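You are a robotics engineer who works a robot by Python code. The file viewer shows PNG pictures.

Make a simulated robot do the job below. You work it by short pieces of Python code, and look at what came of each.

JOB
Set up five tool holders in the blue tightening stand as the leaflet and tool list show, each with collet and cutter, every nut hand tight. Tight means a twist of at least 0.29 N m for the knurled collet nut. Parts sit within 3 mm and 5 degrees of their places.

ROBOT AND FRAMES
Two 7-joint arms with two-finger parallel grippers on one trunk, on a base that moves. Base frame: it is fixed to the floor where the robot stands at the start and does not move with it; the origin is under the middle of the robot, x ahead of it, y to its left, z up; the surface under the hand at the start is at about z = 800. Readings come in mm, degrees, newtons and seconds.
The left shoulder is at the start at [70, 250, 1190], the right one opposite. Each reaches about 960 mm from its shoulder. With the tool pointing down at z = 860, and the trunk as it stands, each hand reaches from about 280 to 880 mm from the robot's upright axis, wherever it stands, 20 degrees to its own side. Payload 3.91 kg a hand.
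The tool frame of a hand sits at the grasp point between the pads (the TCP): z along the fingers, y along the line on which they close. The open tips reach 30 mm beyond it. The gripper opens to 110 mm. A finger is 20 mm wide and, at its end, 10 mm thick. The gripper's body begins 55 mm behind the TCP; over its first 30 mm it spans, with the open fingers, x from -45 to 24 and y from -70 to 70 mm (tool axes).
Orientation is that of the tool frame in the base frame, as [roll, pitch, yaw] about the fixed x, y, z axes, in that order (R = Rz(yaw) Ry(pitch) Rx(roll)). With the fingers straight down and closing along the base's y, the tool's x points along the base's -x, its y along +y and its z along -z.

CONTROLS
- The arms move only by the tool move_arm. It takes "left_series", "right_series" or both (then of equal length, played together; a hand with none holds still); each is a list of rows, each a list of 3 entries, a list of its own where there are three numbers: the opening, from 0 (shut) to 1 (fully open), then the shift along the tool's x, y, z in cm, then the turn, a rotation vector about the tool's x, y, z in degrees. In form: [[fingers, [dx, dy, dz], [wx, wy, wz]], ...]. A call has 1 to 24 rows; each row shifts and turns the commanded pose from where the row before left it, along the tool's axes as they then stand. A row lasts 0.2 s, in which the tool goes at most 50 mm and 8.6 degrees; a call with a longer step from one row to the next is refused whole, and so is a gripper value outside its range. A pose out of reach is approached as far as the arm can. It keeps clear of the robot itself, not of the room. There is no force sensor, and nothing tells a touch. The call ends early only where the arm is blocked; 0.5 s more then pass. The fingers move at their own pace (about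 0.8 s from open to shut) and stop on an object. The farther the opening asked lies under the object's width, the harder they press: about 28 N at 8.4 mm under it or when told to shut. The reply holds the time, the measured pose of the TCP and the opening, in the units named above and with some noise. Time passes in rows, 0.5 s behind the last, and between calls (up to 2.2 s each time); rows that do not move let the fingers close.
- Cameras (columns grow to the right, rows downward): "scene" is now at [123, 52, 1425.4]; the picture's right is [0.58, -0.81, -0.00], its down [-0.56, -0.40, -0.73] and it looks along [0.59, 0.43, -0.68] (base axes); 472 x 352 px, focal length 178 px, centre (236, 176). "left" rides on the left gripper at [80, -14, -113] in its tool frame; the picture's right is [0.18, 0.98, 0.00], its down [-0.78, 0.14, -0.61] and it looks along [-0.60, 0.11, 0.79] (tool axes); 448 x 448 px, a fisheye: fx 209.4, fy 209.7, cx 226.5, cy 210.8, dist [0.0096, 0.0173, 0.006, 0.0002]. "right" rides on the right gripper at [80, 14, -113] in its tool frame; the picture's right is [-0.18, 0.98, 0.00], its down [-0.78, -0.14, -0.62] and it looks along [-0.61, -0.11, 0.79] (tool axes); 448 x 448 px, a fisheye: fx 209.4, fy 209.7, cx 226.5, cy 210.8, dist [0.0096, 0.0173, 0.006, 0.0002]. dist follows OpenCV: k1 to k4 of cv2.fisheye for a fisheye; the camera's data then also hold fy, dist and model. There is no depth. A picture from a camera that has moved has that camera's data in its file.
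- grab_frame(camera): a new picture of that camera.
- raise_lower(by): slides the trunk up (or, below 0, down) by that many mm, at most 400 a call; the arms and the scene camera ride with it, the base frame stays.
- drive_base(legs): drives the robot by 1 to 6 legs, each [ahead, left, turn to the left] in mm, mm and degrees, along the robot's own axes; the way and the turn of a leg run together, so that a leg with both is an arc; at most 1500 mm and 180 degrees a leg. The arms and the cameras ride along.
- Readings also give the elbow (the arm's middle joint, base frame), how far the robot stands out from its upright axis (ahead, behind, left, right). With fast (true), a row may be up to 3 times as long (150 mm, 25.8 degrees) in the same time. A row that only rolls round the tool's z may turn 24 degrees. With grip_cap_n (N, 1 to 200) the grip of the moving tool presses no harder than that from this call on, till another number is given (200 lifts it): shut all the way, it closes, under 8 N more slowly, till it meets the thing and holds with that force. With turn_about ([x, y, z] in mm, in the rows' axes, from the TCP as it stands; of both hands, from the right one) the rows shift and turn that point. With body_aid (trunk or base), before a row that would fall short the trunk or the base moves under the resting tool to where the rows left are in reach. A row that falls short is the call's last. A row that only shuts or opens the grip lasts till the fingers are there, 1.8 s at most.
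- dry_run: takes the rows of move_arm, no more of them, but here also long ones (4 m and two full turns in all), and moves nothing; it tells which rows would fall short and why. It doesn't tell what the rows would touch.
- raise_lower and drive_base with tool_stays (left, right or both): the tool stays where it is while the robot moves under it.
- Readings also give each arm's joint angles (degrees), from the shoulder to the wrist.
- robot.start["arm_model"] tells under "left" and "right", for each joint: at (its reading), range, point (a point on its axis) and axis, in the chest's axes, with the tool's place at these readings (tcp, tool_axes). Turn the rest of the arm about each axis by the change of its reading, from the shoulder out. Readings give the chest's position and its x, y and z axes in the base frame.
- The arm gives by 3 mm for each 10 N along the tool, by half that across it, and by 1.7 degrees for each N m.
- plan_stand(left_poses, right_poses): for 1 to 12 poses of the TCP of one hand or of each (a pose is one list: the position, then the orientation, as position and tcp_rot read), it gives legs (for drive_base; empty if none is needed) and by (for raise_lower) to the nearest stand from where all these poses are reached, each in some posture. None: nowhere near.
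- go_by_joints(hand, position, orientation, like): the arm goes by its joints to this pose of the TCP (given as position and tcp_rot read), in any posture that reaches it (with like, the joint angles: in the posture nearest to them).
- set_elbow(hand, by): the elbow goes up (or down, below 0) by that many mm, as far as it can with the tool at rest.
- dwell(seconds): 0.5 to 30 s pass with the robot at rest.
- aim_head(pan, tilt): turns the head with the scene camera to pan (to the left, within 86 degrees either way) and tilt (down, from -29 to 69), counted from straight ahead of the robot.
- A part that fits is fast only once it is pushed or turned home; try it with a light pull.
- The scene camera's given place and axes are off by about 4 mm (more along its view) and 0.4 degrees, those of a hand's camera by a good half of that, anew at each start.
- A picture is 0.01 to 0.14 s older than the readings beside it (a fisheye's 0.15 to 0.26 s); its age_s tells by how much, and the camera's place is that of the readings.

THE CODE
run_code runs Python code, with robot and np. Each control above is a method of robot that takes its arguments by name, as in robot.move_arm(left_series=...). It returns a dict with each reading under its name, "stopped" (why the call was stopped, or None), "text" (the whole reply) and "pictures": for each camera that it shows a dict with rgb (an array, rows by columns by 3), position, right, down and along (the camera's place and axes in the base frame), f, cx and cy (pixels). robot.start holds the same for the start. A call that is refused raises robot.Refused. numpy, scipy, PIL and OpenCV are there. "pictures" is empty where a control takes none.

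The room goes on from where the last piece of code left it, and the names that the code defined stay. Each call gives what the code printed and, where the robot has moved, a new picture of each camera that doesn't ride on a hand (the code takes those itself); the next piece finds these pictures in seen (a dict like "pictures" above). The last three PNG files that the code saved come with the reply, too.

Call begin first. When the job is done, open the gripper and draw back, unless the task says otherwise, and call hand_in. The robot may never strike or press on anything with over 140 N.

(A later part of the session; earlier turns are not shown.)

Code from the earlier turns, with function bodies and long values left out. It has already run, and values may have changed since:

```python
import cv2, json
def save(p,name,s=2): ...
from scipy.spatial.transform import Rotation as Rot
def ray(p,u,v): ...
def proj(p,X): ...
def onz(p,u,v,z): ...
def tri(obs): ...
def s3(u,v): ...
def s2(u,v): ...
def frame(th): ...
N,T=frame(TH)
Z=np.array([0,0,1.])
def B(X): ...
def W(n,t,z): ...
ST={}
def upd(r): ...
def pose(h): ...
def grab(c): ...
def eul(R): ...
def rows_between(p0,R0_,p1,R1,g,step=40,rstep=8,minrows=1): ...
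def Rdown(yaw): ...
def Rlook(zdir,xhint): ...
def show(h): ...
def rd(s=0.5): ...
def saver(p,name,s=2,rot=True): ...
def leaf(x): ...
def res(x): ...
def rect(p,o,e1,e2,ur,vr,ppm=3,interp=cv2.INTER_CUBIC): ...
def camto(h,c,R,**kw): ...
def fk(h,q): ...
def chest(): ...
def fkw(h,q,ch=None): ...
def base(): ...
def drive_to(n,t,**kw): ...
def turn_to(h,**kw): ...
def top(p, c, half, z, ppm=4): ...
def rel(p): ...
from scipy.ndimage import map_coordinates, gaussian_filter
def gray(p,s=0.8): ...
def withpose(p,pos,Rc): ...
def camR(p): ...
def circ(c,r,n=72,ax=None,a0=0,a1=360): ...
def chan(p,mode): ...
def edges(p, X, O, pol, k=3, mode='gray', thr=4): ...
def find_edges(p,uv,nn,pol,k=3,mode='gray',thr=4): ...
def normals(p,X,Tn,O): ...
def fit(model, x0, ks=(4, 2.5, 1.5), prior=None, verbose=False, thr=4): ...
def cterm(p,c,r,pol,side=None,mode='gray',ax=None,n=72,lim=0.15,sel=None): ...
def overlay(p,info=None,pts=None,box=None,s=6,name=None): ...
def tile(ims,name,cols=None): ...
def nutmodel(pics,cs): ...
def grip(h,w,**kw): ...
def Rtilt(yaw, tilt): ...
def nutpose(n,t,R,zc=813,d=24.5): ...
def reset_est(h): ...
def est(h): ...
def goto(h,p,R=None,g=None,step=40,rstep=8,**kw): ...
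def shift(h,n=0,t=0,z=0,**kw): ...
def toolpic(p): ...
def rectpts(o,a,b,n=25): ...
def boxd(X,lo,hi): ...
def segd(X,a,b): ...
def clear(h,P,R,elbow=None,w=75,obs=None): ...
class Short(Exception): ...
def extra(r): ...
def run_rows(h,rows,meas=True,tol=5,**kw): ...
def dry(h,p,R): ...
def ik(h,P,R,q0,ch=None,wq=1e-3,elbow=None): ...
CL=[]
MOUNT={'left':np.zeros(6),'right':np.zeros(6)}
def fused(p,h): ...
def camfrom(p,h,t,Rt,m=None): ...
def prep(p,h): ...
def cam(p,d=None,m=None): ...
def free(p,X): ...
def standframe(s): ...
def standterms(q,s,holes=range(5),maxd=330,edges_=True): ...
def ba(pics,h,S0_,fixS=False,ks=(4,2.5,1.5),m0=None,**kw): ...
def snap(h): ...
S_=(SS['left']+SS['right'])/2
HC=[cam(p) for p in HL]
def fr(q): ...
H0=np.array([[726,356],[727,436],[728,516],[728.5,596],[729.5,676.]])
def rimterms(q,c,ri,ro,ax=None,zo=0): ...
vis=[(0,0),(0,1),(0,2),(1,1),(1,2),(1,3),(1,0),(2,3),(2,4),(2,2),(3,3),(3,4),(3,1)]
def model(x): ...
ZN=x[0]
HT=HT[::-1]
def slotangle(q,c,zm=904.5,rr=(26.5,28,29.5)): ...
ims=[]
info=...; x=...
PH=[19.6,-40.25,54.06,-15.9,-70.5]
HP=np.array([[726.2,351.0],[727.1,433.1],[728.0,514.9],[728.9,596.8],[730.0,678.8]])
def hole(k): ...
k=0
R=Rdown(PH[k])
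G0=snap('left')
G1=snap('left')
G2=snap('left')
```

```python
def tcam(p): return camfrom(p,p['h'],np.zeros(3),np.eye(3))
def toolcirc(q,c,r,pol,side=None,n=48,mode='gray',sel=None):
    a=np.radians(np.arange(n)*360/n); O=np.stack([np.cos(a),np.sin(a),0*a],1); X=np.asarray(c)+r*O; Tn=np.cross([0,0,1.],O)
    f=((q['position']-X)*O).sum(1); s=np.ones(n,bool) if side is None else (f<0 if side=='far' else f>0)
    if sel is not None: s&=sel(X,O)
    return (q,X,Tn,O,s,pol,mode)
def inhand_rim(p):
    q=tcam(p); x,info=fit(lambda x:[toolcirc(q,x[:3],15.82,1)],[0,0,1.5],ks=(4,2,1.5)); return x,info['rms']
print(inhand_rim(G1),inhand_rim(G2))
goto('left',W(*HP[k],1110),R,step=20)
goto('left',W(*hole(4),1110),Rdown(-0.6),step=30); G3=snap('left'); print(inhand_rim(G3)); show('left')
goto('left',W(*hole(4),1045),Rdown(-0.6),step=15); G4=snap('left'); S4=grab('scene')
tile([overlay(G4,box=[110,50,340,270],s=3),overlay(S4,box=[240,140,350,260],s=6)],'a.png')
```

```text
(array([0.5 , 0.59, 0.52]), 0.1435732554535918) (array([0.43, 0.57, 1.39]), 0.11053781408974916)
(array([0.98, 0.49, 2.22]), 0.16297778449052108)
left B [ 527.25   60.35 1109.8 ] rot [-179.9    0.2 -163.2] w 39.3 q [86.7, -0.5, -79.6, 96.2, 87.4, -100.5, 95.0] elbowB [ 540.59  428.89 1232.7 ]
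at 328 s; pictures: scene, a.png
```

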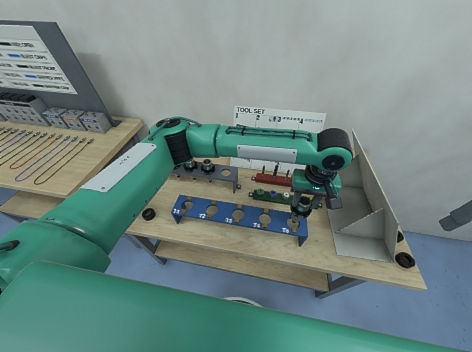

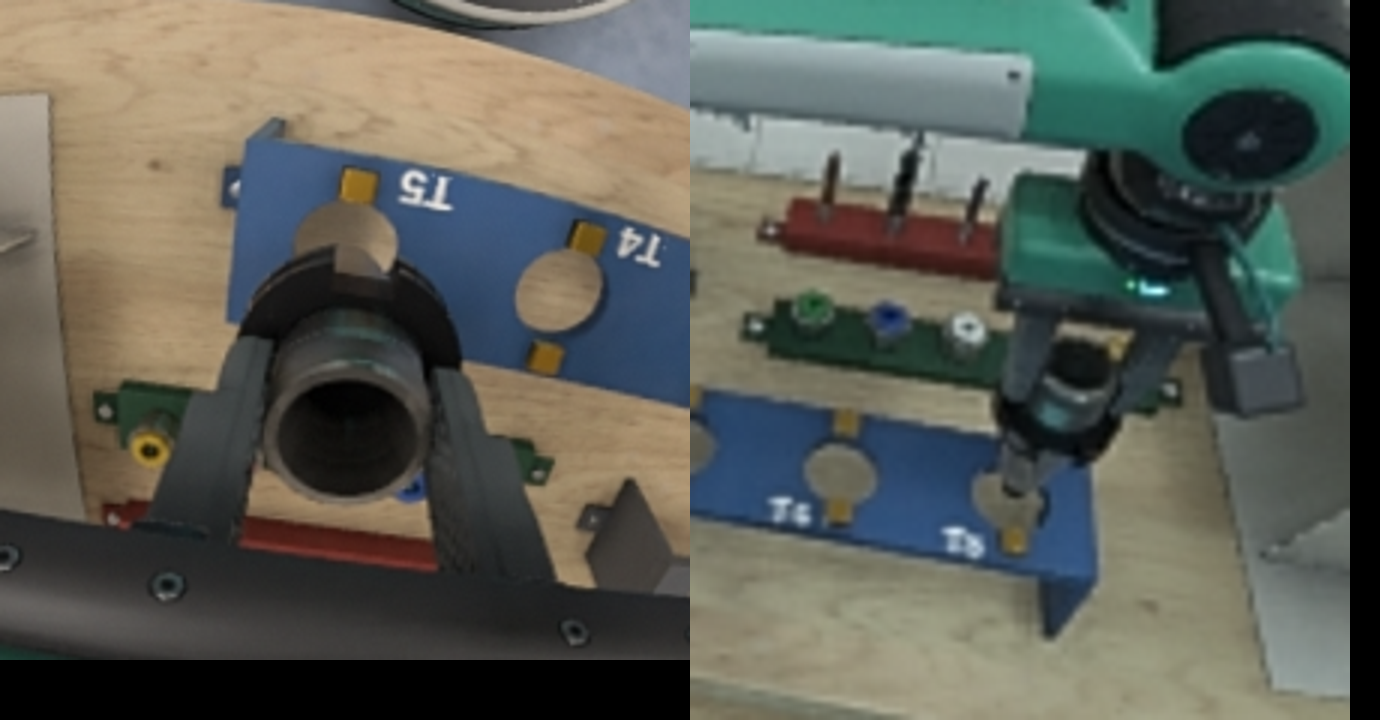

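```python
def keyterms(q,s,K,keys,maxd=300):
    o,e1,e2=standframe(s); r0,r1,hw,h=K; Xs=[];Ts=[];Os=[]
    for k,sg in keys:
        c=o+(2-k)*100*e2+sg*(r0+r1)/2*e1; v=q['position']-c; u=np.linspace(-.6,.6,5)
        for nrm,tan,d,l in ((e1,e2,(r1-r0)/2,hw),(-e1,e2,(r1-r0)/2,hw),(e2,e1,hw,(r1-r0)/2),(-e2,e1,hw,(r1-r0)/2)):
            if v@nrm>d-3 or nrm@e1*sg<-.5: continue
            Xs.append(c+d*nrm+h*Z+u[:,None]*l*tan); Ts.append(np.tile(tan,(5,1))); Os.append(np.tile(nrm,(5,1)))
    return Xs,Ts,Os
def keymodel(q,qsel,s,K,keys,maxd=300):
    # qsel fixes which edges are used
    o,e1,e2=standframe(s); r0,r1,hw,h=K; Xs=[];Ts=[];Os=[];Ss=[]
    for k,sg in keys:
        c=o+(2-k)*100*e2+sg*(r0+r1)/2*e1; v=q['position']-c; u=np.linspace(-.6,.6,5)
        for nrm,tan,d,l in ((e1,e2,(r1-r0)/2,hw),(-e1,e2,(r1-r0)/2,hw),(e2,e1,hw,(r1-r0)/2),(-e2,e1,hw,(r1-r0)/2)):
            Xs.append(c+d*nrm+h*Z+u[:,None]*l*tan); Ts.append(np.tile(tan,(5,1))); Os.append(np.tile(nrm,(5,1)))
            Ss.append(np.full(5,(v@nrm<d) and abs(nrm@e2)>.5 and np.linalg.norm(v)<maxd))
    X=np.concatenate(Xs); return [(q,X,np.concatenate(Ts),np.concatenate(Os),np.concatenate(Ss)&free(q,X),-1,'rb')]
ALLK=[(k,s) for k in range(5) for s in (1,-1)]
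def loc(p,holes=(),keys=(),extra_=None,block=None,ks=(3,1.5),maxd=300,sp=.6):
    def model(x):
        q=cam(p,x); out=standterms(q,S_,holes=holes,maxd=maxd)
        if keys: out+=keymodel(q,q,S_,KEY,keys)
        if extra_: out+=extra_(q)
        if block is not None: out=[(a,X,Tn,O,s&~block(q,X),pol,m) for a,X,Tn,O,s,pol,m in out]
        return out
    x,info=fit(model,np.zeros(6),ks=ks,prior=lambda x:x/np.array([sp,sp,sp,.1,.1,.1])*.25,thr=8)
    p['d']=x; p['info']=info
    t,Rt=p['F']; return t+x[:3],Rot.from_rotvec(np.radians(x[3:])).as_matrix()@Rt,info
KEY=[24,38,7,8]
for p in CL: loc(p,holes=range(5))
QS=[cam(p,p['d']) for p in CL]
x,info=fit(lambda x:sum([keymodel(q,q,S_,[24,38,x[0],x[1]],ALLK) for q in QS],[]),[7,8],ks=(3,1.5),thr=8); print(x,info['rms'],info['n'])
KEY=[24,38,x[0],x[1]]
def held_block(p,cyls):
    q=tcam(p); M=np.zeros((448,448),np.uint8)
    for r,z0,z1 in cyls:
        a=np.linspace(0,6.28,30); g=np.array([[r*np.cos(b),r*np.sin(b),z] for b in a for z in (z0,z1)])
        cv2.fillConvexPoly(M,cv2.convexHull(np.round(proj(q,g)).astype(np.int32)),1)
    p['mask']=p['mask']|cv2.dilate(M,np.ones((7,7),np.uint8)).astype(bool)
HOLD=[(21,0,36),(32,34,52),(23,50,150)]
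held_block(G4,HOLD); t,Rt,info=loc(G4,holes=[2,3,4],keys=ALLK); print(B(t),B(G4['F'][0]),G4['d'],info['rms'],info['n'])
goto('left',W(*hole(4),962),Rdown(-0.6),step=12); G5=snap('left'); show('left')
held_block(G5,HOLD); t,Rt,info=loc(G5,holes=[2,3],keys=ALLK); print(B(t),B(G5['F'][0]),G5['d'],info['rms'],info['n'],hole(4),inhand_rim(G5))
tile([overlay(G5,info,box=[110,50,400,270],s=5)],'a.png')
```

```text
[7.11 5.77] 0.2891929569309895 [40, 40, 30, 20, 30, 15, 20, 30, 30, 20]
[ 527.92   62.61 1043.25] [ 527.86   62.62 1044.05] [ 0.06  0.   -0.8   0.03  0.02 -0.04] 0.14647958551633777 [45, 8]
left B [529.2   63.19 961.3 ] rot [-179.9    0.2 -163.2] w 39.3 q [75.3, 0.9, -90.4, 94.5, 74.9, -90.4, 92.6] elbowB [ 527.81  434.6  1155.4 ]
[529.29  62.69 960.85] [529.19  63.21 961.72] [ 0.25 -0.47 -0.87  0.05 -0.01 -0.05] 0.1708544443398429 [101, 20] [529.18  61.51] (array([0.99, 0.46, 3.02]), 0.15428757235805998)
at 331 s; pictures: scene, a.png
```

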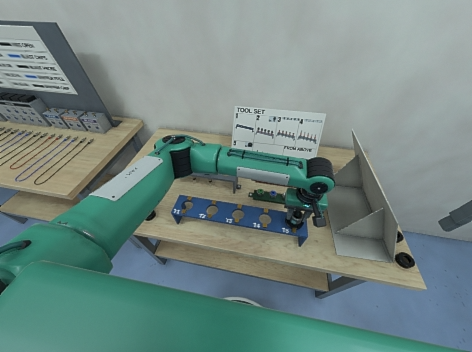

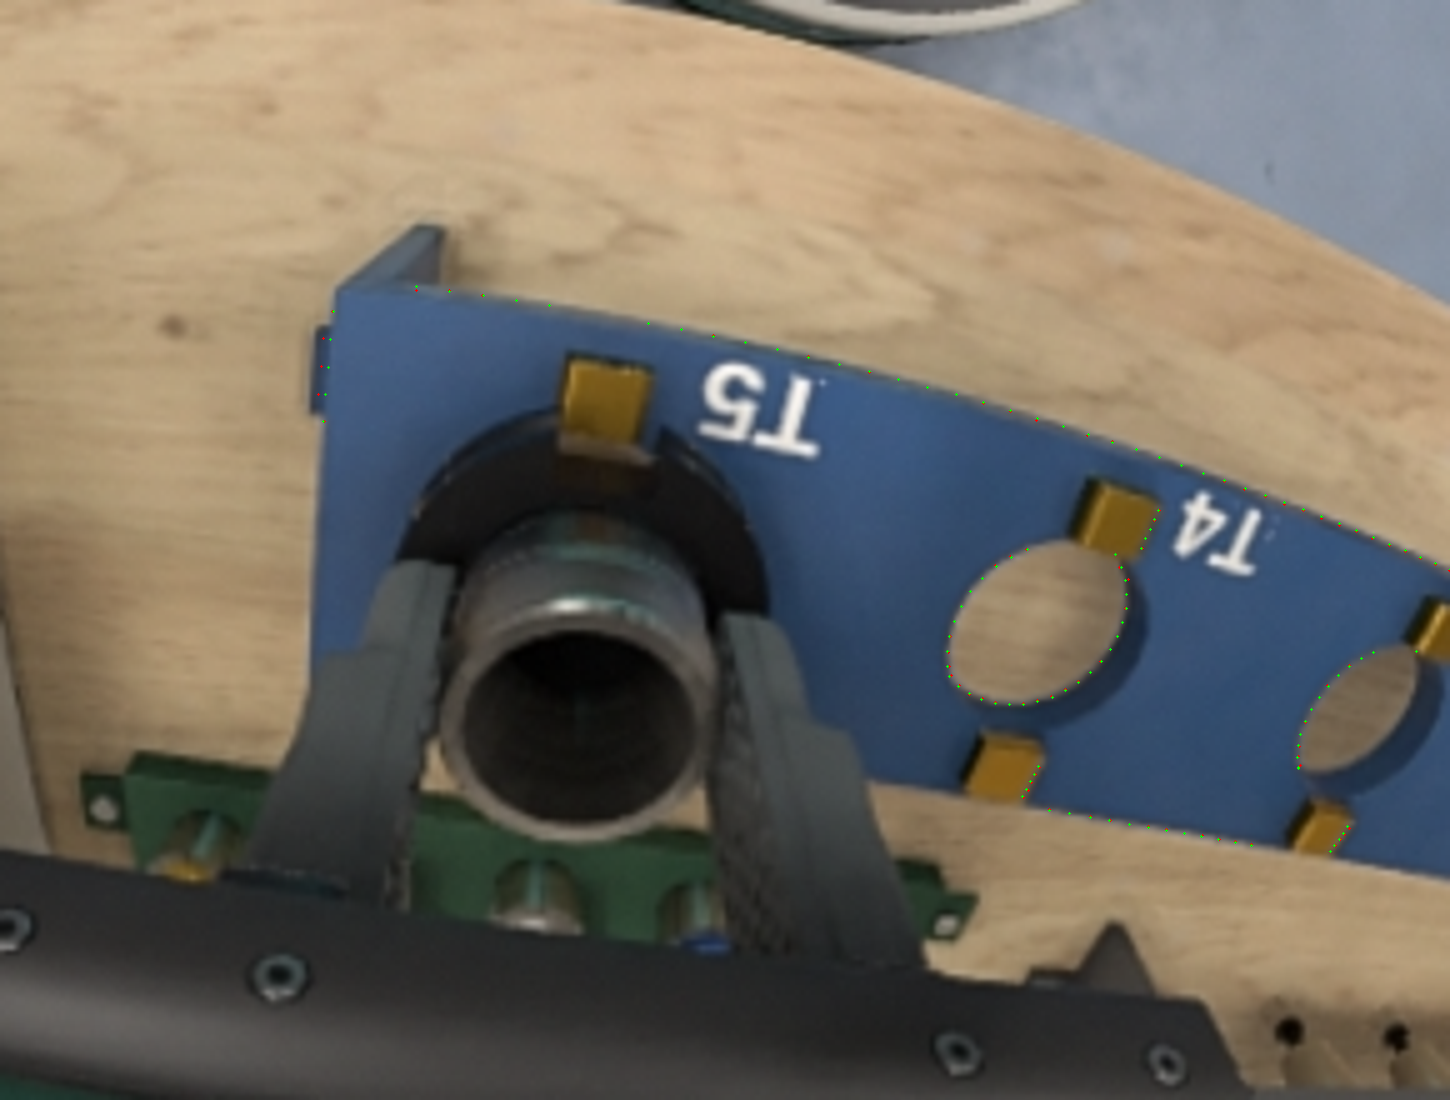

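```python
shift('left',n=0.6,t=-1.6,z=-3,step=5)
shift('left',z=-9.5,step=3); G6=snap('left'); show('left')
held_block(G6,HOLD); t,Rt,info=loc(G6,holes=[2,3],keys=ALLK); c,_=inhand_rim(G6); print(B(t),c,'rim',B(t+Rt@c))
tile([overlay(G6,box=[140,70,320,240],s=5)],'a.png')
```

```text
left B [529.58  60.76 952.3 ] rot [-180.     0.1 -163.3] w 39.3 q [75.5, 0.5, -91.4, 93.8, 75.1, -89.4, 92.5] elbowB [ 525.91  435.2  1151.3 ]
[529.47  61.01 950.95] [0.6  0.53 4.05] rim [528.89  61.55 946.9 ]
at 333 s; pictures: scene, a.png
```

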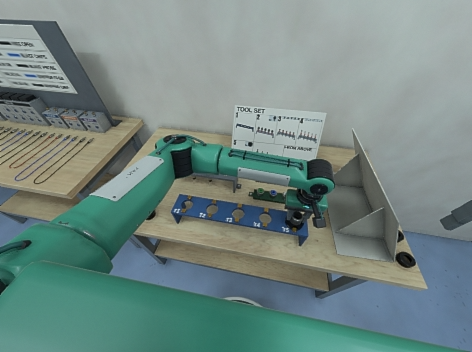

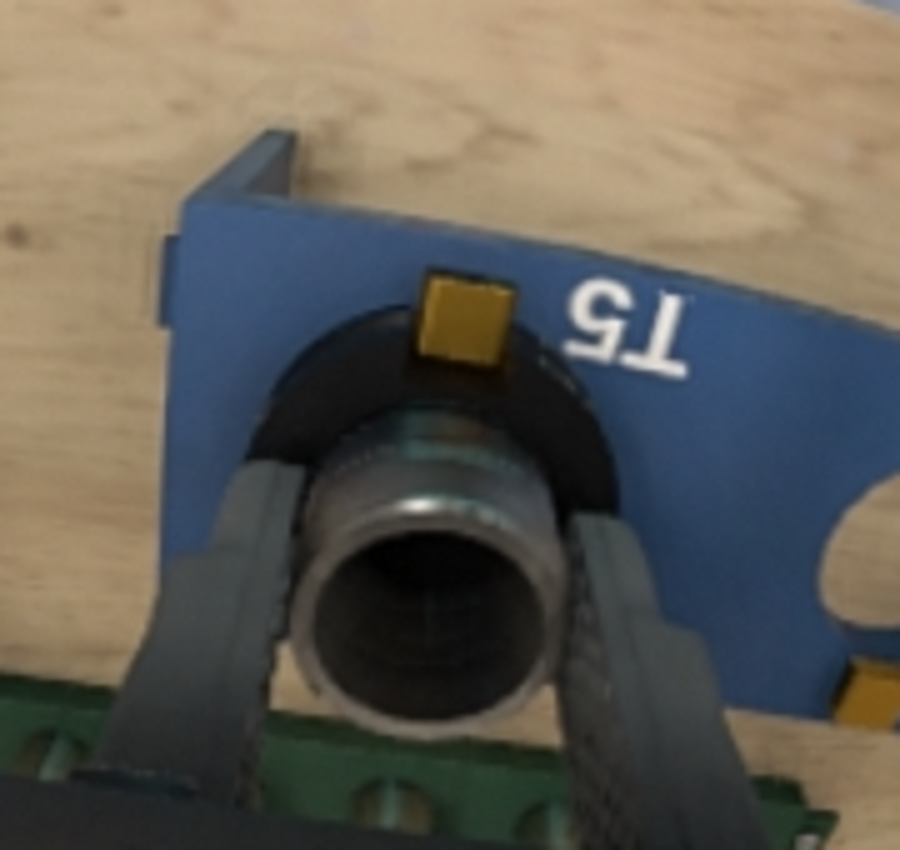

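```python
def hstate(holes=[2,3]):
    p=snap('left'); held_block(p,HOLD); t,Rt,info=loc(p,holes=holes,keys=ALLK); c,_=inhand_rim(p)
    print('cmd',B(p['est'][0]),'tcp',B(t),'inhand',c,'rim',B(t+Rt@c)); return p
shift('left',z=-4,step=2,meas=False); G7=hstate()
shift('left',z=9,step=3,meas=False); G8=hstate()
shift('left',z=-8,step=3,meas=False); G9=hstate()
```

```text
cmd [530.03  60.62 945.75] tcp [529.47  61.02 950.93] inhand [0.53 0.56 4.19] rim [528.96  61.59 946.74]
cmd [530.03  60.62 954.75] tcp [530.2   60.84 953.51] inhand [-0.62  0.64  5.47] rim [530.86  61.47 948.04]
cmd [530.03  60.62 946.75] tcp [529.45  60.9  951.27] inhand [0.41 0.56 4.82] rim [529.08  61.48 946.45]
at 337 s; pictures: scene
```

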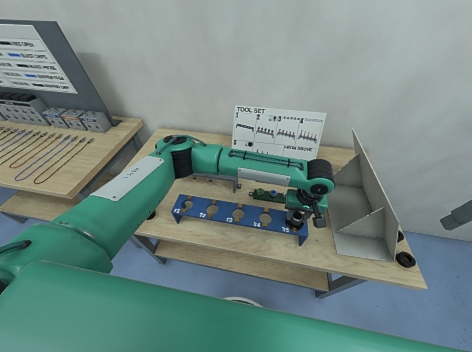

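```python
shift('left',z=3.5,step=3,meas=False); grip('left',62); goto('left',W(*hole(4),1020),Rdown(-0.6),step=25)
def holder(k,st):
    R=Rdown(PH[k])
    goto('left',W(HP[k][0]-20,HP[k][1],1020),R); goto('left',W(*HP[k],990),R,step=20); goto('left',W(*HP[k],947.5),R,step=12)
    p=snap('left'); c,_=inhand_rim(p); print('before grip',c)
    if np.hypot(c[0],c[1]-.5)>1.0:
        d=est('left')[1]@np.array([c[0],c[1]-.5,0]); goto('left',est('left')[0]+d)
    w=grip('left',0); print('w',w); assert 37<w<41
    shift('left',z=30,step=12); goto('left',W(*HP[k],1105),R,step=30)
    goto('left',W(*hole(st),1105),Rdown(-0.6),step=35)
    goto('left',W(*hole(st),964),Rdown(-0.6),step=18)
    p=snap('left'); held_block(p,HOLD); t,Rt,info=loc(p,holes=[j for j in range(st)],keys=ALLK); c,_=inhand_rim(p); rim=B(t+Rt@c)
    print('tcp',B(t),'inhand',c,'rim',rim,'hole',hole(st),info['rms'],info['n'])
    return p,rim
def seat(st,rim):
    d=hole(st)-rim[:2]
    shift('left',n=d[0]*.7,t=d[1],z=-2,step=5)
    shift('left',z=946.4-rim[2]+2-3,step=3,meas=False)
    p=snap('left'); held_block(p,HOLD); t,Rt,info=loc(p,holes=[j for j in range(st)],keys=ALLK); c,_=inhand_rim(p); rim=B(t+Rt@c)
    print('cmd',B(p['est'][0]),'tcp',B(t),'inhand',c,'rim',rim); return p,rim
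def release(st):
    shift('left',z=2.5,step=3,meas=False); grip('left',62); goto('left',W(*hole(st),1020),Rdown(-0.6),step=25)
p1,rim=holder(1,3); p2,rim=seat(3,rim)
if rim[2]<948: release(3)
tile([overlay(p,box=[140,70,320,240],s=5) for p in (p1,p2)],'a.png')
```

```text
before grip [ 0.45  1.   -0.07]
w 39.6
tcp [529.48 160.52 964.36] inhand [0.22 0.48 2.33] rim [529.27 161.02 962.03] hole [530.21 161.51] 0.2839351612206657 [118, 20]
cmd [530.19 162.12 945.39] tcp [529.71 161.15 949.71] inhand [0.2  0.53 2.4 ] rim [529.52 161.69 947.31]
at 360 s; pictures: scene, a.png
```

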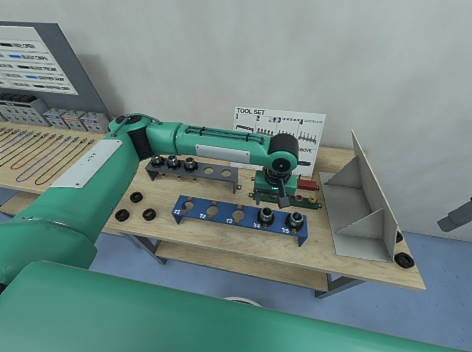

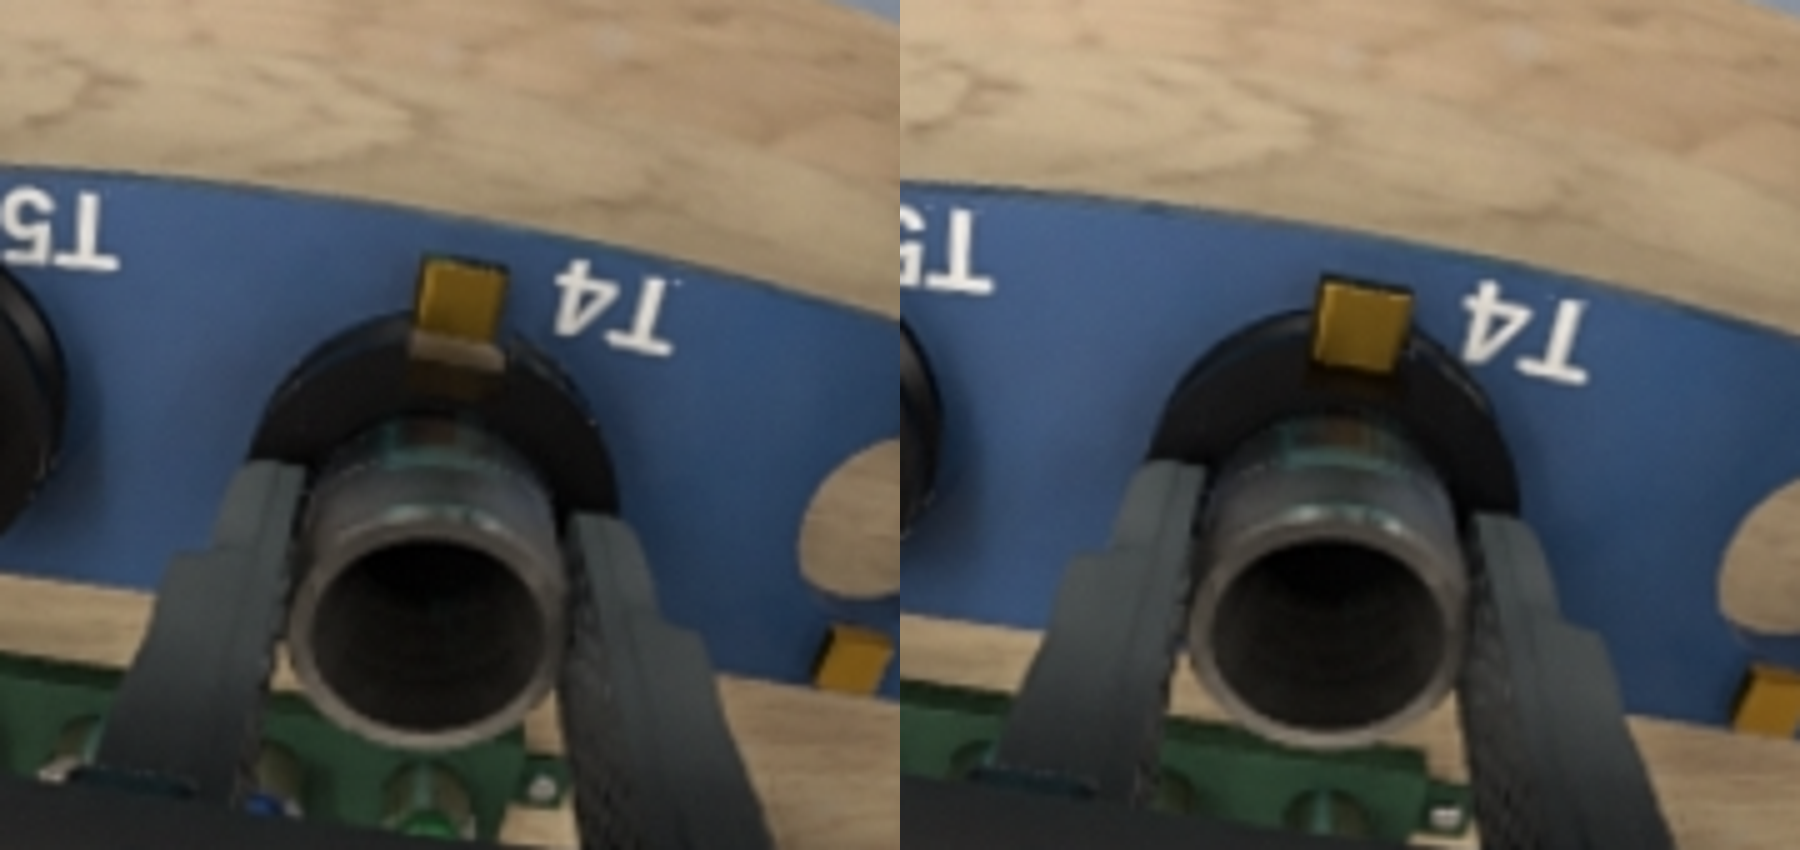

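```python
ims=[]
for k,st in [(2,2),(3,1),(4,0)]:
    p1,rim=holder(k,st); p2,rim=seat(st,rim)
    ims+=[overlay(p,box=[140,70,320,240],s=3) for p in (p1,p2)]
    if rim[2]<948.2: release(st)
    else: print('not seated'); break
tile(ims[::2]+ims[1::2],'a.png',len(ims)//2)
```

```text
before grip [ 1.89  0.78 -1.16]
w 39.4
tcp [532.66 258.67 963.41] inhand [-4.21  0.8   5.29] rim [536.88 259.49 958.12] hole [531.24 261.5 ] 0.30430481049175495 [134, 29]
cmd [527.99 262.3  949.14] tcp [528.6  261.3  950.81] inhand [-1.9   0.56  4.07] rim [530.52 261.85 946.75]
before grip [0.14 0.04 0.15]
w 39.5
tcp [532.7  361.63 963.95] inhand [0.12 0.5  2.87] rim [532.57 362.14 961.08] hole [532.27 361.5 ] 0.2418913410127482 [100, 24]
cmd [532.08 361.35 946.5 ] tcp [532.35 361.   950.23] inhand [0.41 0.5  2.97] rim [531.93 361.52 947.27]
before grip [ 1.35  0.53 -0.38]
w 39.5
tcp [533.62 460.82 962.85] inhand [-0.04  0.54  2.4 ] rim [533.65 461.37 960.45] hole [533.3  461.49] 0.19693114712116322 [62, 14]
cmd [532.96 461.71 946.27] tcp [533.16 460.82 949.98] inhand [0.11 0.51 2.92] rim [533.05 461.34 947.07]
at 422 s; pictures: scene, a.png
```

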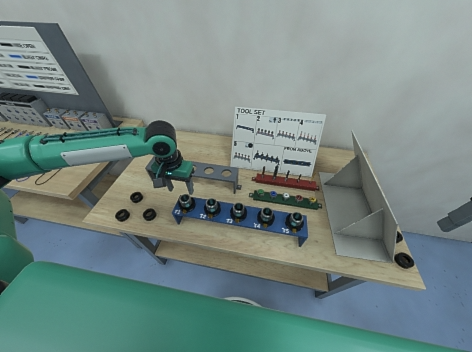

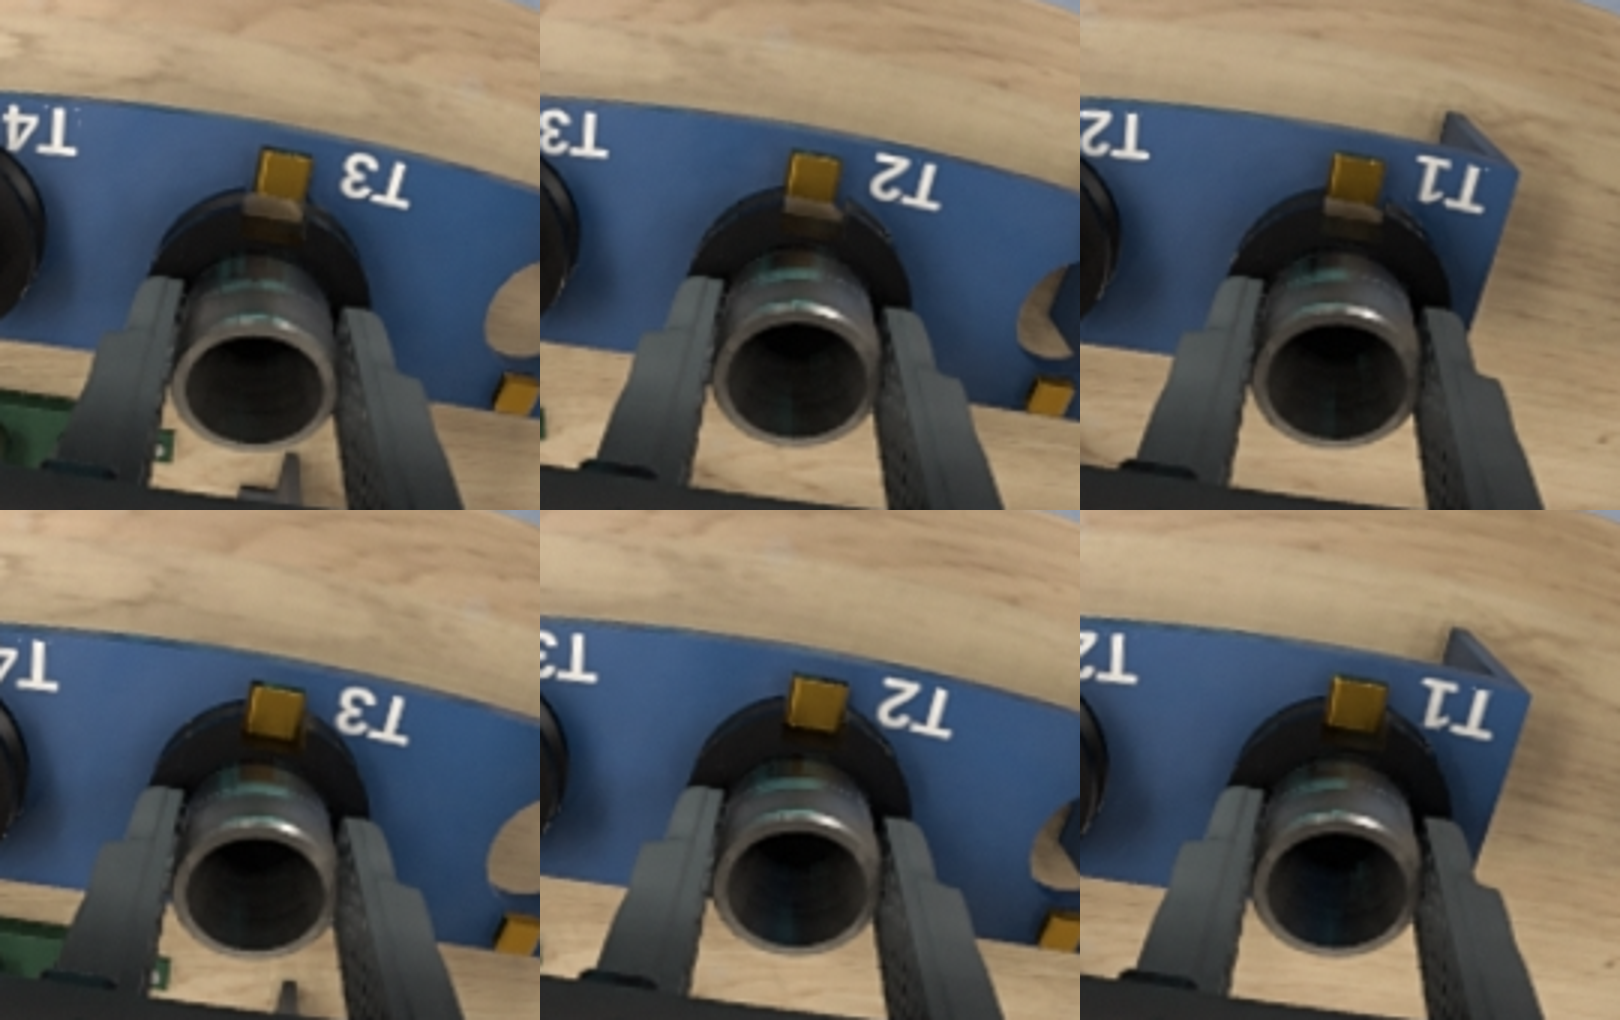

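```python
goto('left',W(540,460,1150),Rdown(0))
drive_to(105,70); upd(robot.raise_lower(by=-30)); rd(); reset_est('left'); reset_est('right'); show('left'); show('right'); print(ST['chest position'])
upd(robot.aim_head(pan=15,tilt=48))
SL=[]
for (n,t,z,yaw) in [(570,440,1030,0),(600,330,1030,0),(570,220,1030,0),(600,110,1030,0),(540,120,1030,-70),(540,330,1030,-70)]:
    goto('left',W(n,t,z),Rdown(yaw)); SL.append(snap('left')); show('left')
tile([overlay(p,box=[0,0,448,280],s=2) for p in SL[:4]],'a.png',2)
```

```text
drive None (array([100.98,  73.85]), np.float64(0.6000000000000014))
left B [ 575.77  337.27 1118.9 ] rot [-180.     0.  -162.7] w 62.5 q [95.5, 58.7, -82.2, 122.3, 99.0, -98.9, 64.0] elbowB [ 392.03  654.4  1250.5 ]
right B [ 453.24 -327.34 1169.1 ] rot [ 180.     0.1 -162.3] w 109.9 q [109.6, 88.6, -83.3, 133.6, -71.0, 108.2, -131.9] elbowB [ 202.5 -574.9 1238.7]
[79.5, 102.8, 1225.6]
left B [ 568.34  439.43 1031.4 ] rot [-180.     0.  -162.7] w 62.5 q [85.5, 73.4, -85.4, 122.0, 88.9, -90.8, 48.1] elbowB [ 305.28  700.52 1218.5 ]
left B [ 600.   329.  1028.9] rot [-179.9   -0.1 -162.6] w 62.5 q [85.7, 56.4, -86.1, 119.4, 87.9, -91.3, 62.4] elbowB [ 406.3  649.8 1210.8]
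left B [ 568.74  221.53 1031.3 ] rot [-179.9   -0.1 -162.6] w 62.5 q [85.9, 42.5, -86.5, 122.4, 87.6, -92.2, 79.3] elbowB [ 478.02  582.62 1208.9 ]
left B [ 598.92  110.73 1030.8 ] rot [-179.9    0.  -162.6] w 62.5 q [86.4, 25.1, -87.0, 110.2, 87.2, -92.4, 84.5] elbowB [ 542.98  478.05 1204.8 ]
left B [ 540.27  118.94 1031.3 ] rot [-180.    -0.4  127.7] w 62.5 q [86.1, 27.0, -87.6, 120.5, 87.1, -92.5, 23.3] elbowB [ 537.9   492.86 1210.9 ]
left B [ 541.52  329.09 1031.4 ] rot [179.9   0.  127.7] w 62.5 q [85.9, 60.8, -85.2, 129.5, 89.0, -92.1, -1.5] elbowB [ 382.54  665.89 1208.  ]
at 439 s; pictures: scene, a.png
```

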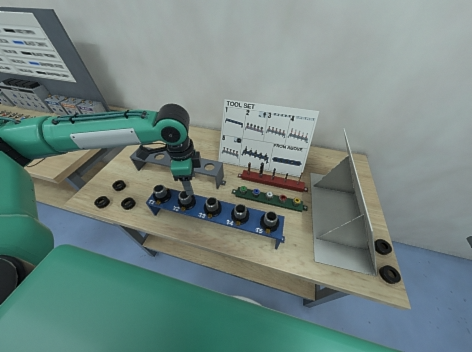

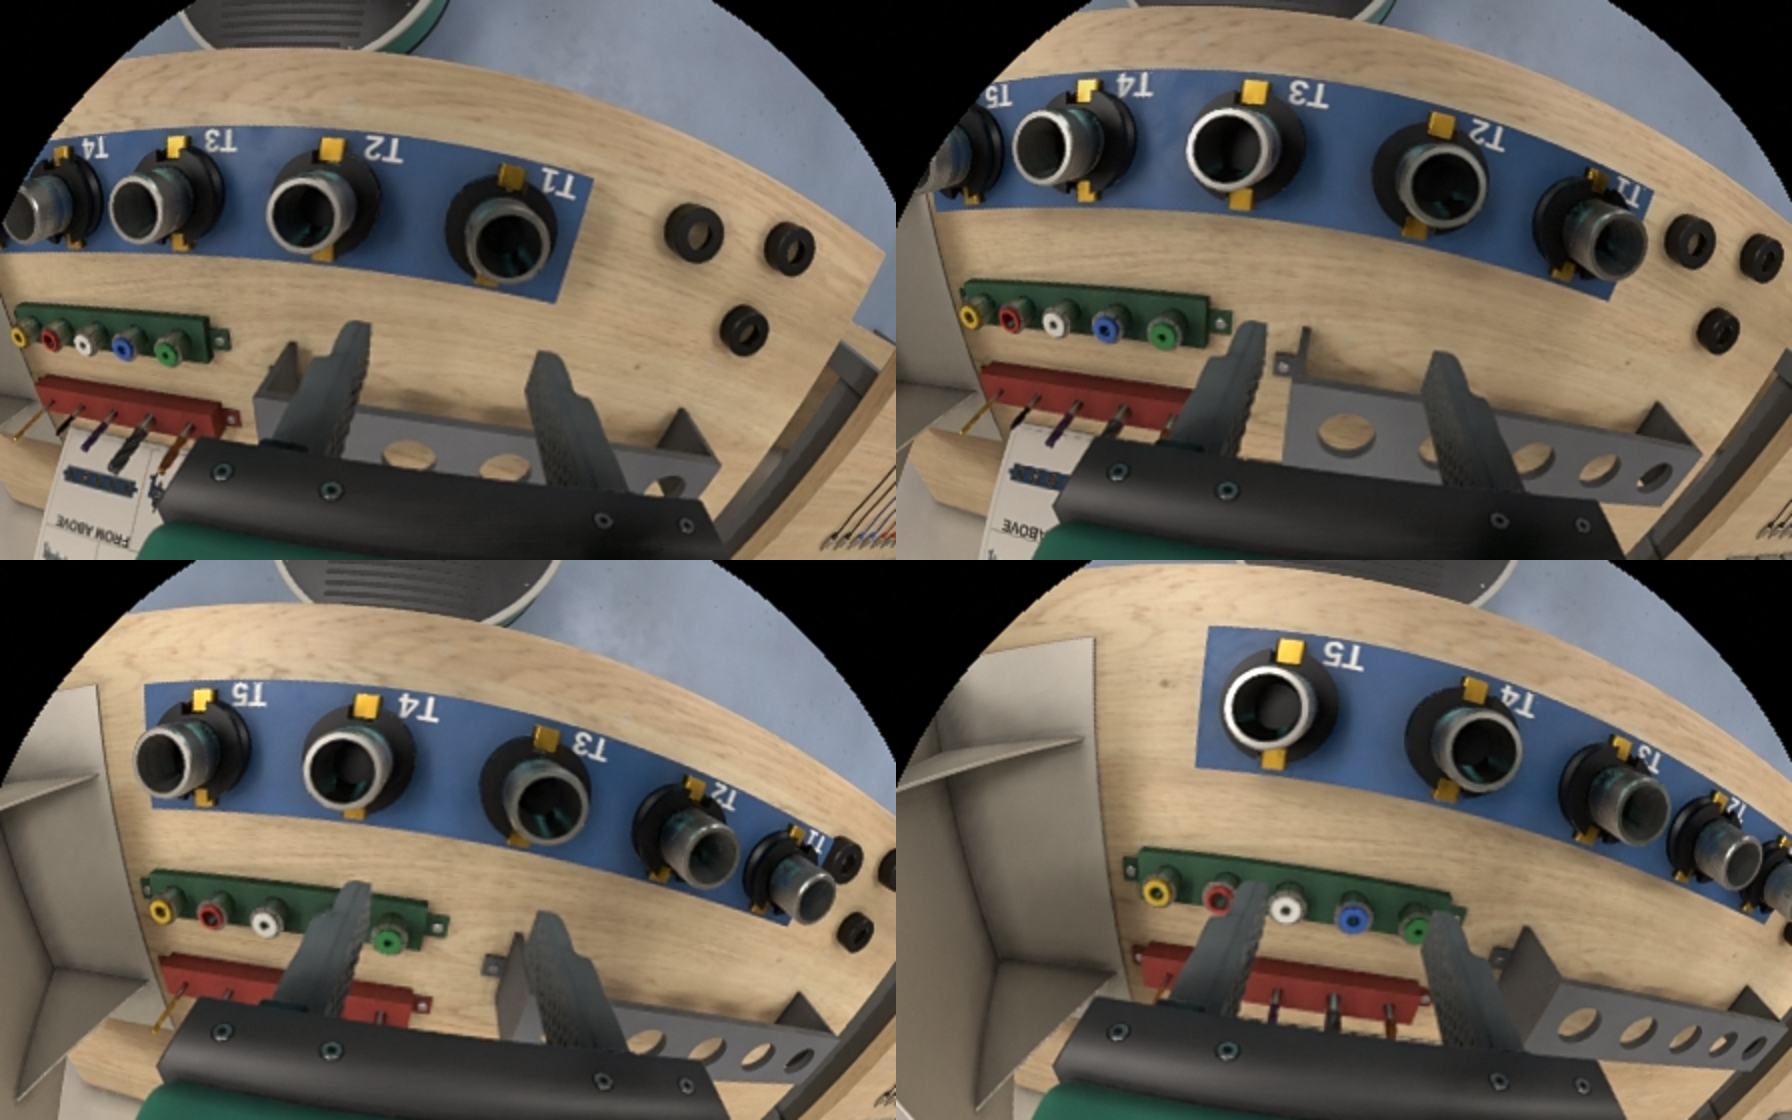

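```python
MOUNT['left'][1]-=0.45
CYL={}  # things standing on the stand that hide edges: k -> list of (r,z0,z1)
for k in range(5): CYL[k]=[(33,896,914),(22,912,948)]
def block(q,X):
    out=np.zeros(len(X),bool); v=q['position']-X
    for k,cy in CYL.items():
        c=W(*hole(k),0)[:2]
        for r,z0,z1 in cy:
            for z in np.linspace(z0,z1,max(3,int((z1-z0)/6))):
                s=(z-X[:,2])/v[:,2]; Y=X[:,:2]+s[:,None]*v[:,:2]
                out|=(s>0)&(np.linalg.norm(Y-c,axis=1)<r)
    return out
def blk(terms):
    return [(q,X,Tn,O,s&~block(q,X),pol,m) for q,X,Tn,O,s,pol,m in terms]
def ba2(pics,Sg,rims,ks=(6,3,1.5),rimr=15.82):
    n=len(pics); cache={}
    def model(x):
        out=[]; s=np.r_[x[:4],Sg[4:]]
        for i,p in enumerate(pics):
            q=cam(p,x[19+6*i:25+6*i]); tt=standterms(q,s,holes=[])+keymodel(q,q,s,KEY,ALLK)
            if i not in cache: cache[i]=[~block(q,t_[1]) for t_ in tt]
            out+=[(a,X,Tn,O,ss&cb,pol,m) for (a,X,Tn,O,ss,pol,m),cb in zip(tt,cache[i])]
            for k in range(5):
                if abs(B(p['position'])[1]-hole(k)[1])<150: out.append(cterm(q,W(*x[4+3*k:7+3*k]),rimr,1,sel=fr(q),n=36))
        return out
    sig=np.tile([.45,.45,.45,.06,.06,.06],n)
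    return fit(model,np.r_[Sg[:4],rims.ravel(),np.zeros(6*n)],ks=ks,prior=lambda x:x[19:]/sig*.25,thr=8)
q=cam(SL[0]); print(B(onz(q,*s2(511,244),946.5)),hole(0)); q=cam(SL[3]); print(B(onz(q,*s2(1268-896,708-560),946.5)),hole(4))
a=B(onz(cam(SL[0]),*s2(511,244),946.5)); b=B(onz(cam(SL[3]),*s2(1268-896,708-560),946.5))
S_[:2]=(a+b)[:2]/2; S_[2]=-np.degrees(np.arctan2(a[0]-b[0],a[1]-b[1]))
x,info=ba2(SL,S_,np.array([[*hole(k),946.5] for k in range(5)]),ks=(3,2,1.5))
S_[:4]=x[:4]; RIM=x[4:19].reshape(5,3).copy(); print(S_[:4],info['rms']); print(RIM-np.array([[*hole(k),S_[3]] for k in range(5)])); print(x[19:].reshape(-1,6))
KL=[]
for (n,t,z,yaw) in [(730,170,980,0),(730,20,980,0),(790,150,1000,0),(790,20,1000,0)]:
    goto('left',W(n,t,z),Rdown(yaw),g=1); KL.append(snap('left')); show('left')
tile([overlay(p,box=[0,0,448,280],s=2) for p in KL],'a.png',2)
```

```text
[532.07 461.6  946.5 ] [533.3  461.49]
[529.04  62.43 946.5 ] [529.18  61.51]
[530.57 261.34  -0.55 896.63] 0.14738389127830095
[[ 0.5   0.12 50.61]
 [ 0.49  0.4  49.94]
 [ 0.3   0.58 50.2 ]
 [ 0.06  0.71 50.05]
 [ 0.28  0.21 50.56]]
[[-0.4   0.42  0.09  0.    0.17 -0.07]
 [ 0.02 -0.13  0.41  0.06  0.27 -0.04]
 [ 0.3   0.08 -0.37  0.03  0.12 -0.07]
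 [ 0.2  -0.01  0.13  0.04  0.12 -0.01]
 [-0.16  0.19 -0.28  0.2  -0.18  0.13]
 [ 0.   -0.83  0.01  0.27 -0.03  0.09]]
left B [730.87 168.73 980.4 ] rot [-179.8   -0.1 -162.3] w 109.7 q [81.6, 26.8, -86.0, 89.0, 82.6, -89.8, 61.9] elbowB [ 529.72  486.53 1178.5 ]
left B [728.71  17.9  977.8 ] rot [ 179.9    0.1 -162.8] w 109.7 q [82.5, 7.1, -87.4, 75.6, 82.1, -89.7, 67.9] elbowB [ 566.15  354.99 1176.4 ]
left B [788.59 150.95 997.4 ] rot [ 179.9    0.1 -162.8] w 109.7 q [83.9, 19.6, -85.4, 74.8, 83.5, -90.9, 54.4] elbowB [ 552.48  440.66 1187.5 ]
left B [ 788.96   17.78 1000.3 ] rot [-179.9    0.  -162.2] w 109.7 q [84.7, 2.5, -85.5, 61.0, 83.3, -90.8, 58.2] elbowB [ 570.37  325.14 1191.2 ]
at 448 s; pictures: scene, a.png
```

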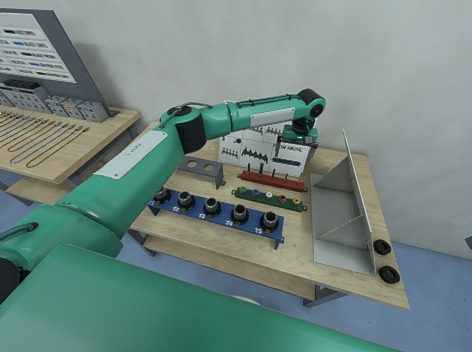

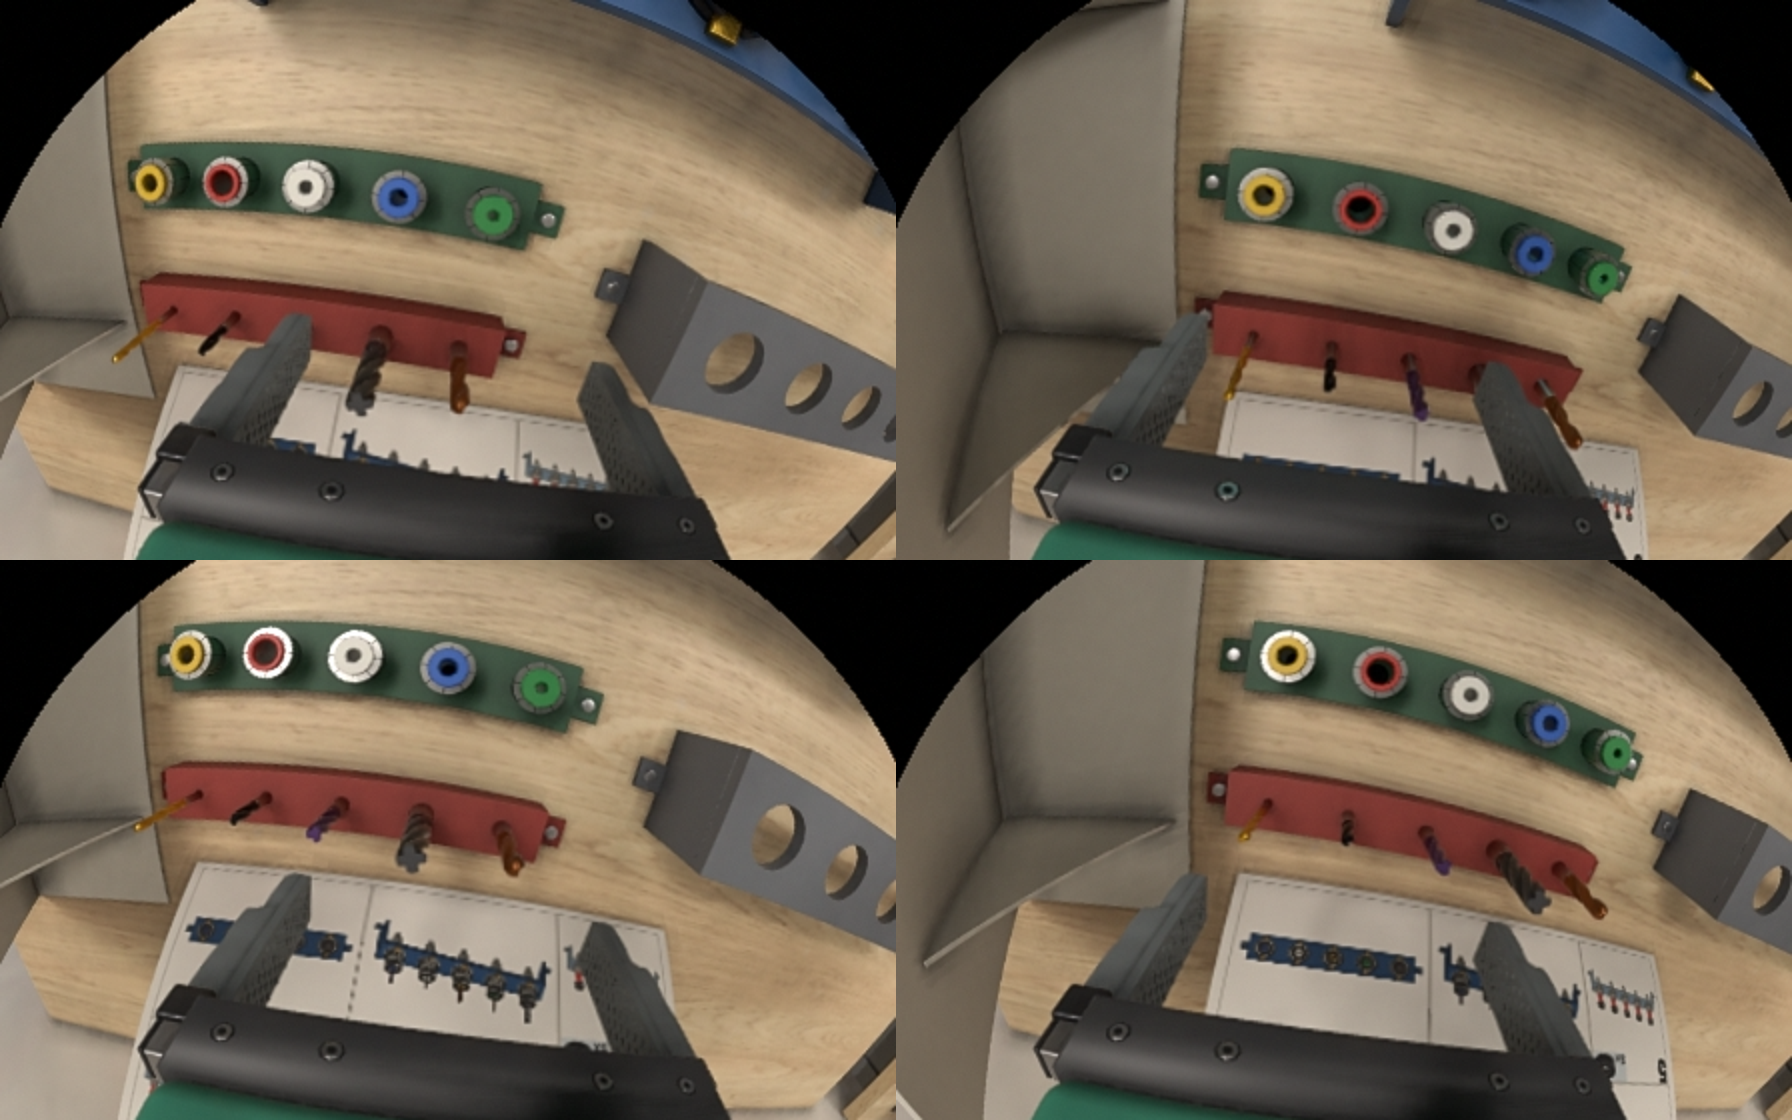

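```python
KC=[cam(p) for p in KL]
off=[(0,0),(896,0),(0,560),(896,560)]
def T4(pts): 
    X,e=tri([(KC[i],*s2(u-off[i][0],v-off[i][1])) for i,(u,v) in pts.items()]); return B(X),e
COL={}
for nm,pts in dict(yellow={0:(150,183),1:(1264,195),2:(186,655),3:(1286,656)},red={0:(223,183),1:(1361,210),2:(266,653),3:(1381,674)},white={0:(305,187),1:(1453,231),2:(353,656),3:(1470,695)},blue={0:(398,198),1:(1535,255),2:(448,668),3:(1550,724)},green={0:(493,216),1:(1603,279),2:(541,688),3:(1617,753)}).items():
    COL[nm],e=T4(pts); print(nm,COL[nm],e)
CUT={}
for nm,pts in dict(gold={0:(116,359),1:(1229,397),2:(139,827),3:(1244,836)},black={0:(204,350),1:(1329,385),2:(234,820),3:(1348,840)},purple={1:(1421,412),2:(315,835),3:(1442,866)},grey={0:(361,403),2:(411,857),3:(1537,902)},brown={0:(459,403),1:(1575,440),2:(514,867),3:(1599,910)}).items():
    CUT[nm],e=T4(pts); print(nm,'tip',CUT[nm],e)
for nm,pts in dict(gold={0:(173,312),1:(1253,338),2:(198,795),3:(1268,803)},black={0:(235,318),1:(1331,348),2:(266,799),3:(1348,819)}).items(): print(nm,'hole',T4(pts))
print('tray corner',T4({0:(525,249),2:(566,731),3:(1617,785)}),T4({0:(494,377),2:(537,859)}))
goto('left',W(690,90,1000),Rdown(0))
goto('left',W(690,110,930),Rtilt(0,22),step=20); show('left'); K5=snap('left')
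overlay(K5,box=[20,40,420,260],s=4,name='a.png');
```

```text
yellow [688.53 -37.42 843.15] [1.0, 0.3, 0.9, 0.4]
red [689.53  19.2  842.33] [1.4, 0.4, 0.9, 0.9]
white [689.56  74.55 843.85] [1.1, 0.4, 1.0, 0.4]
blue [690.27 130.69 843.83] [0.9, 0.5, 0.8, 0.4]
green [690.72 186.37 844.16] [0.4, 0.5, 0.6, 0.7]
gold tip [787.11 -37.39 905.49] [0.9, 1.0, 1.5, 0.8]
black tip [788.75  17.78 880.2 ] [0.6, 0.5, 0.7, 0.3]
purple tip [790.07  74.01 891.19] [0.5, 0.6, 0.9]
grey tip [789.88 129.85 909.82] [0.3, 0.6, 0.3]
brown tip [789.31 185.25 897.49] [0.8, 0.7, 1.0, 0.7]
gold hole (array([788.06, -37.45, 832.93]), [0.5, 1.1, 1.2, 1.1])
black hole (array([789.75,  17.69, 830.6 ]), [1.1, 0.3, 1.0, 0.6])
tray corner (array([712.73, 215.55, 815.53]), [0.1, 1.0, 0.9]) (array([803.89, 213.83, 837.39]), [0.3, 0.3])
left B [691.52 110.47 930.8 ] rot [-179.9   22.  -162.7] w 109.7 q [79.8, 24.1, -94.8, 104.2, 56.4, -80.5, 83.8] elbowB [ 537.7   472.58 1153.7 ]
at 452 s; pictures: scene, a.png
```

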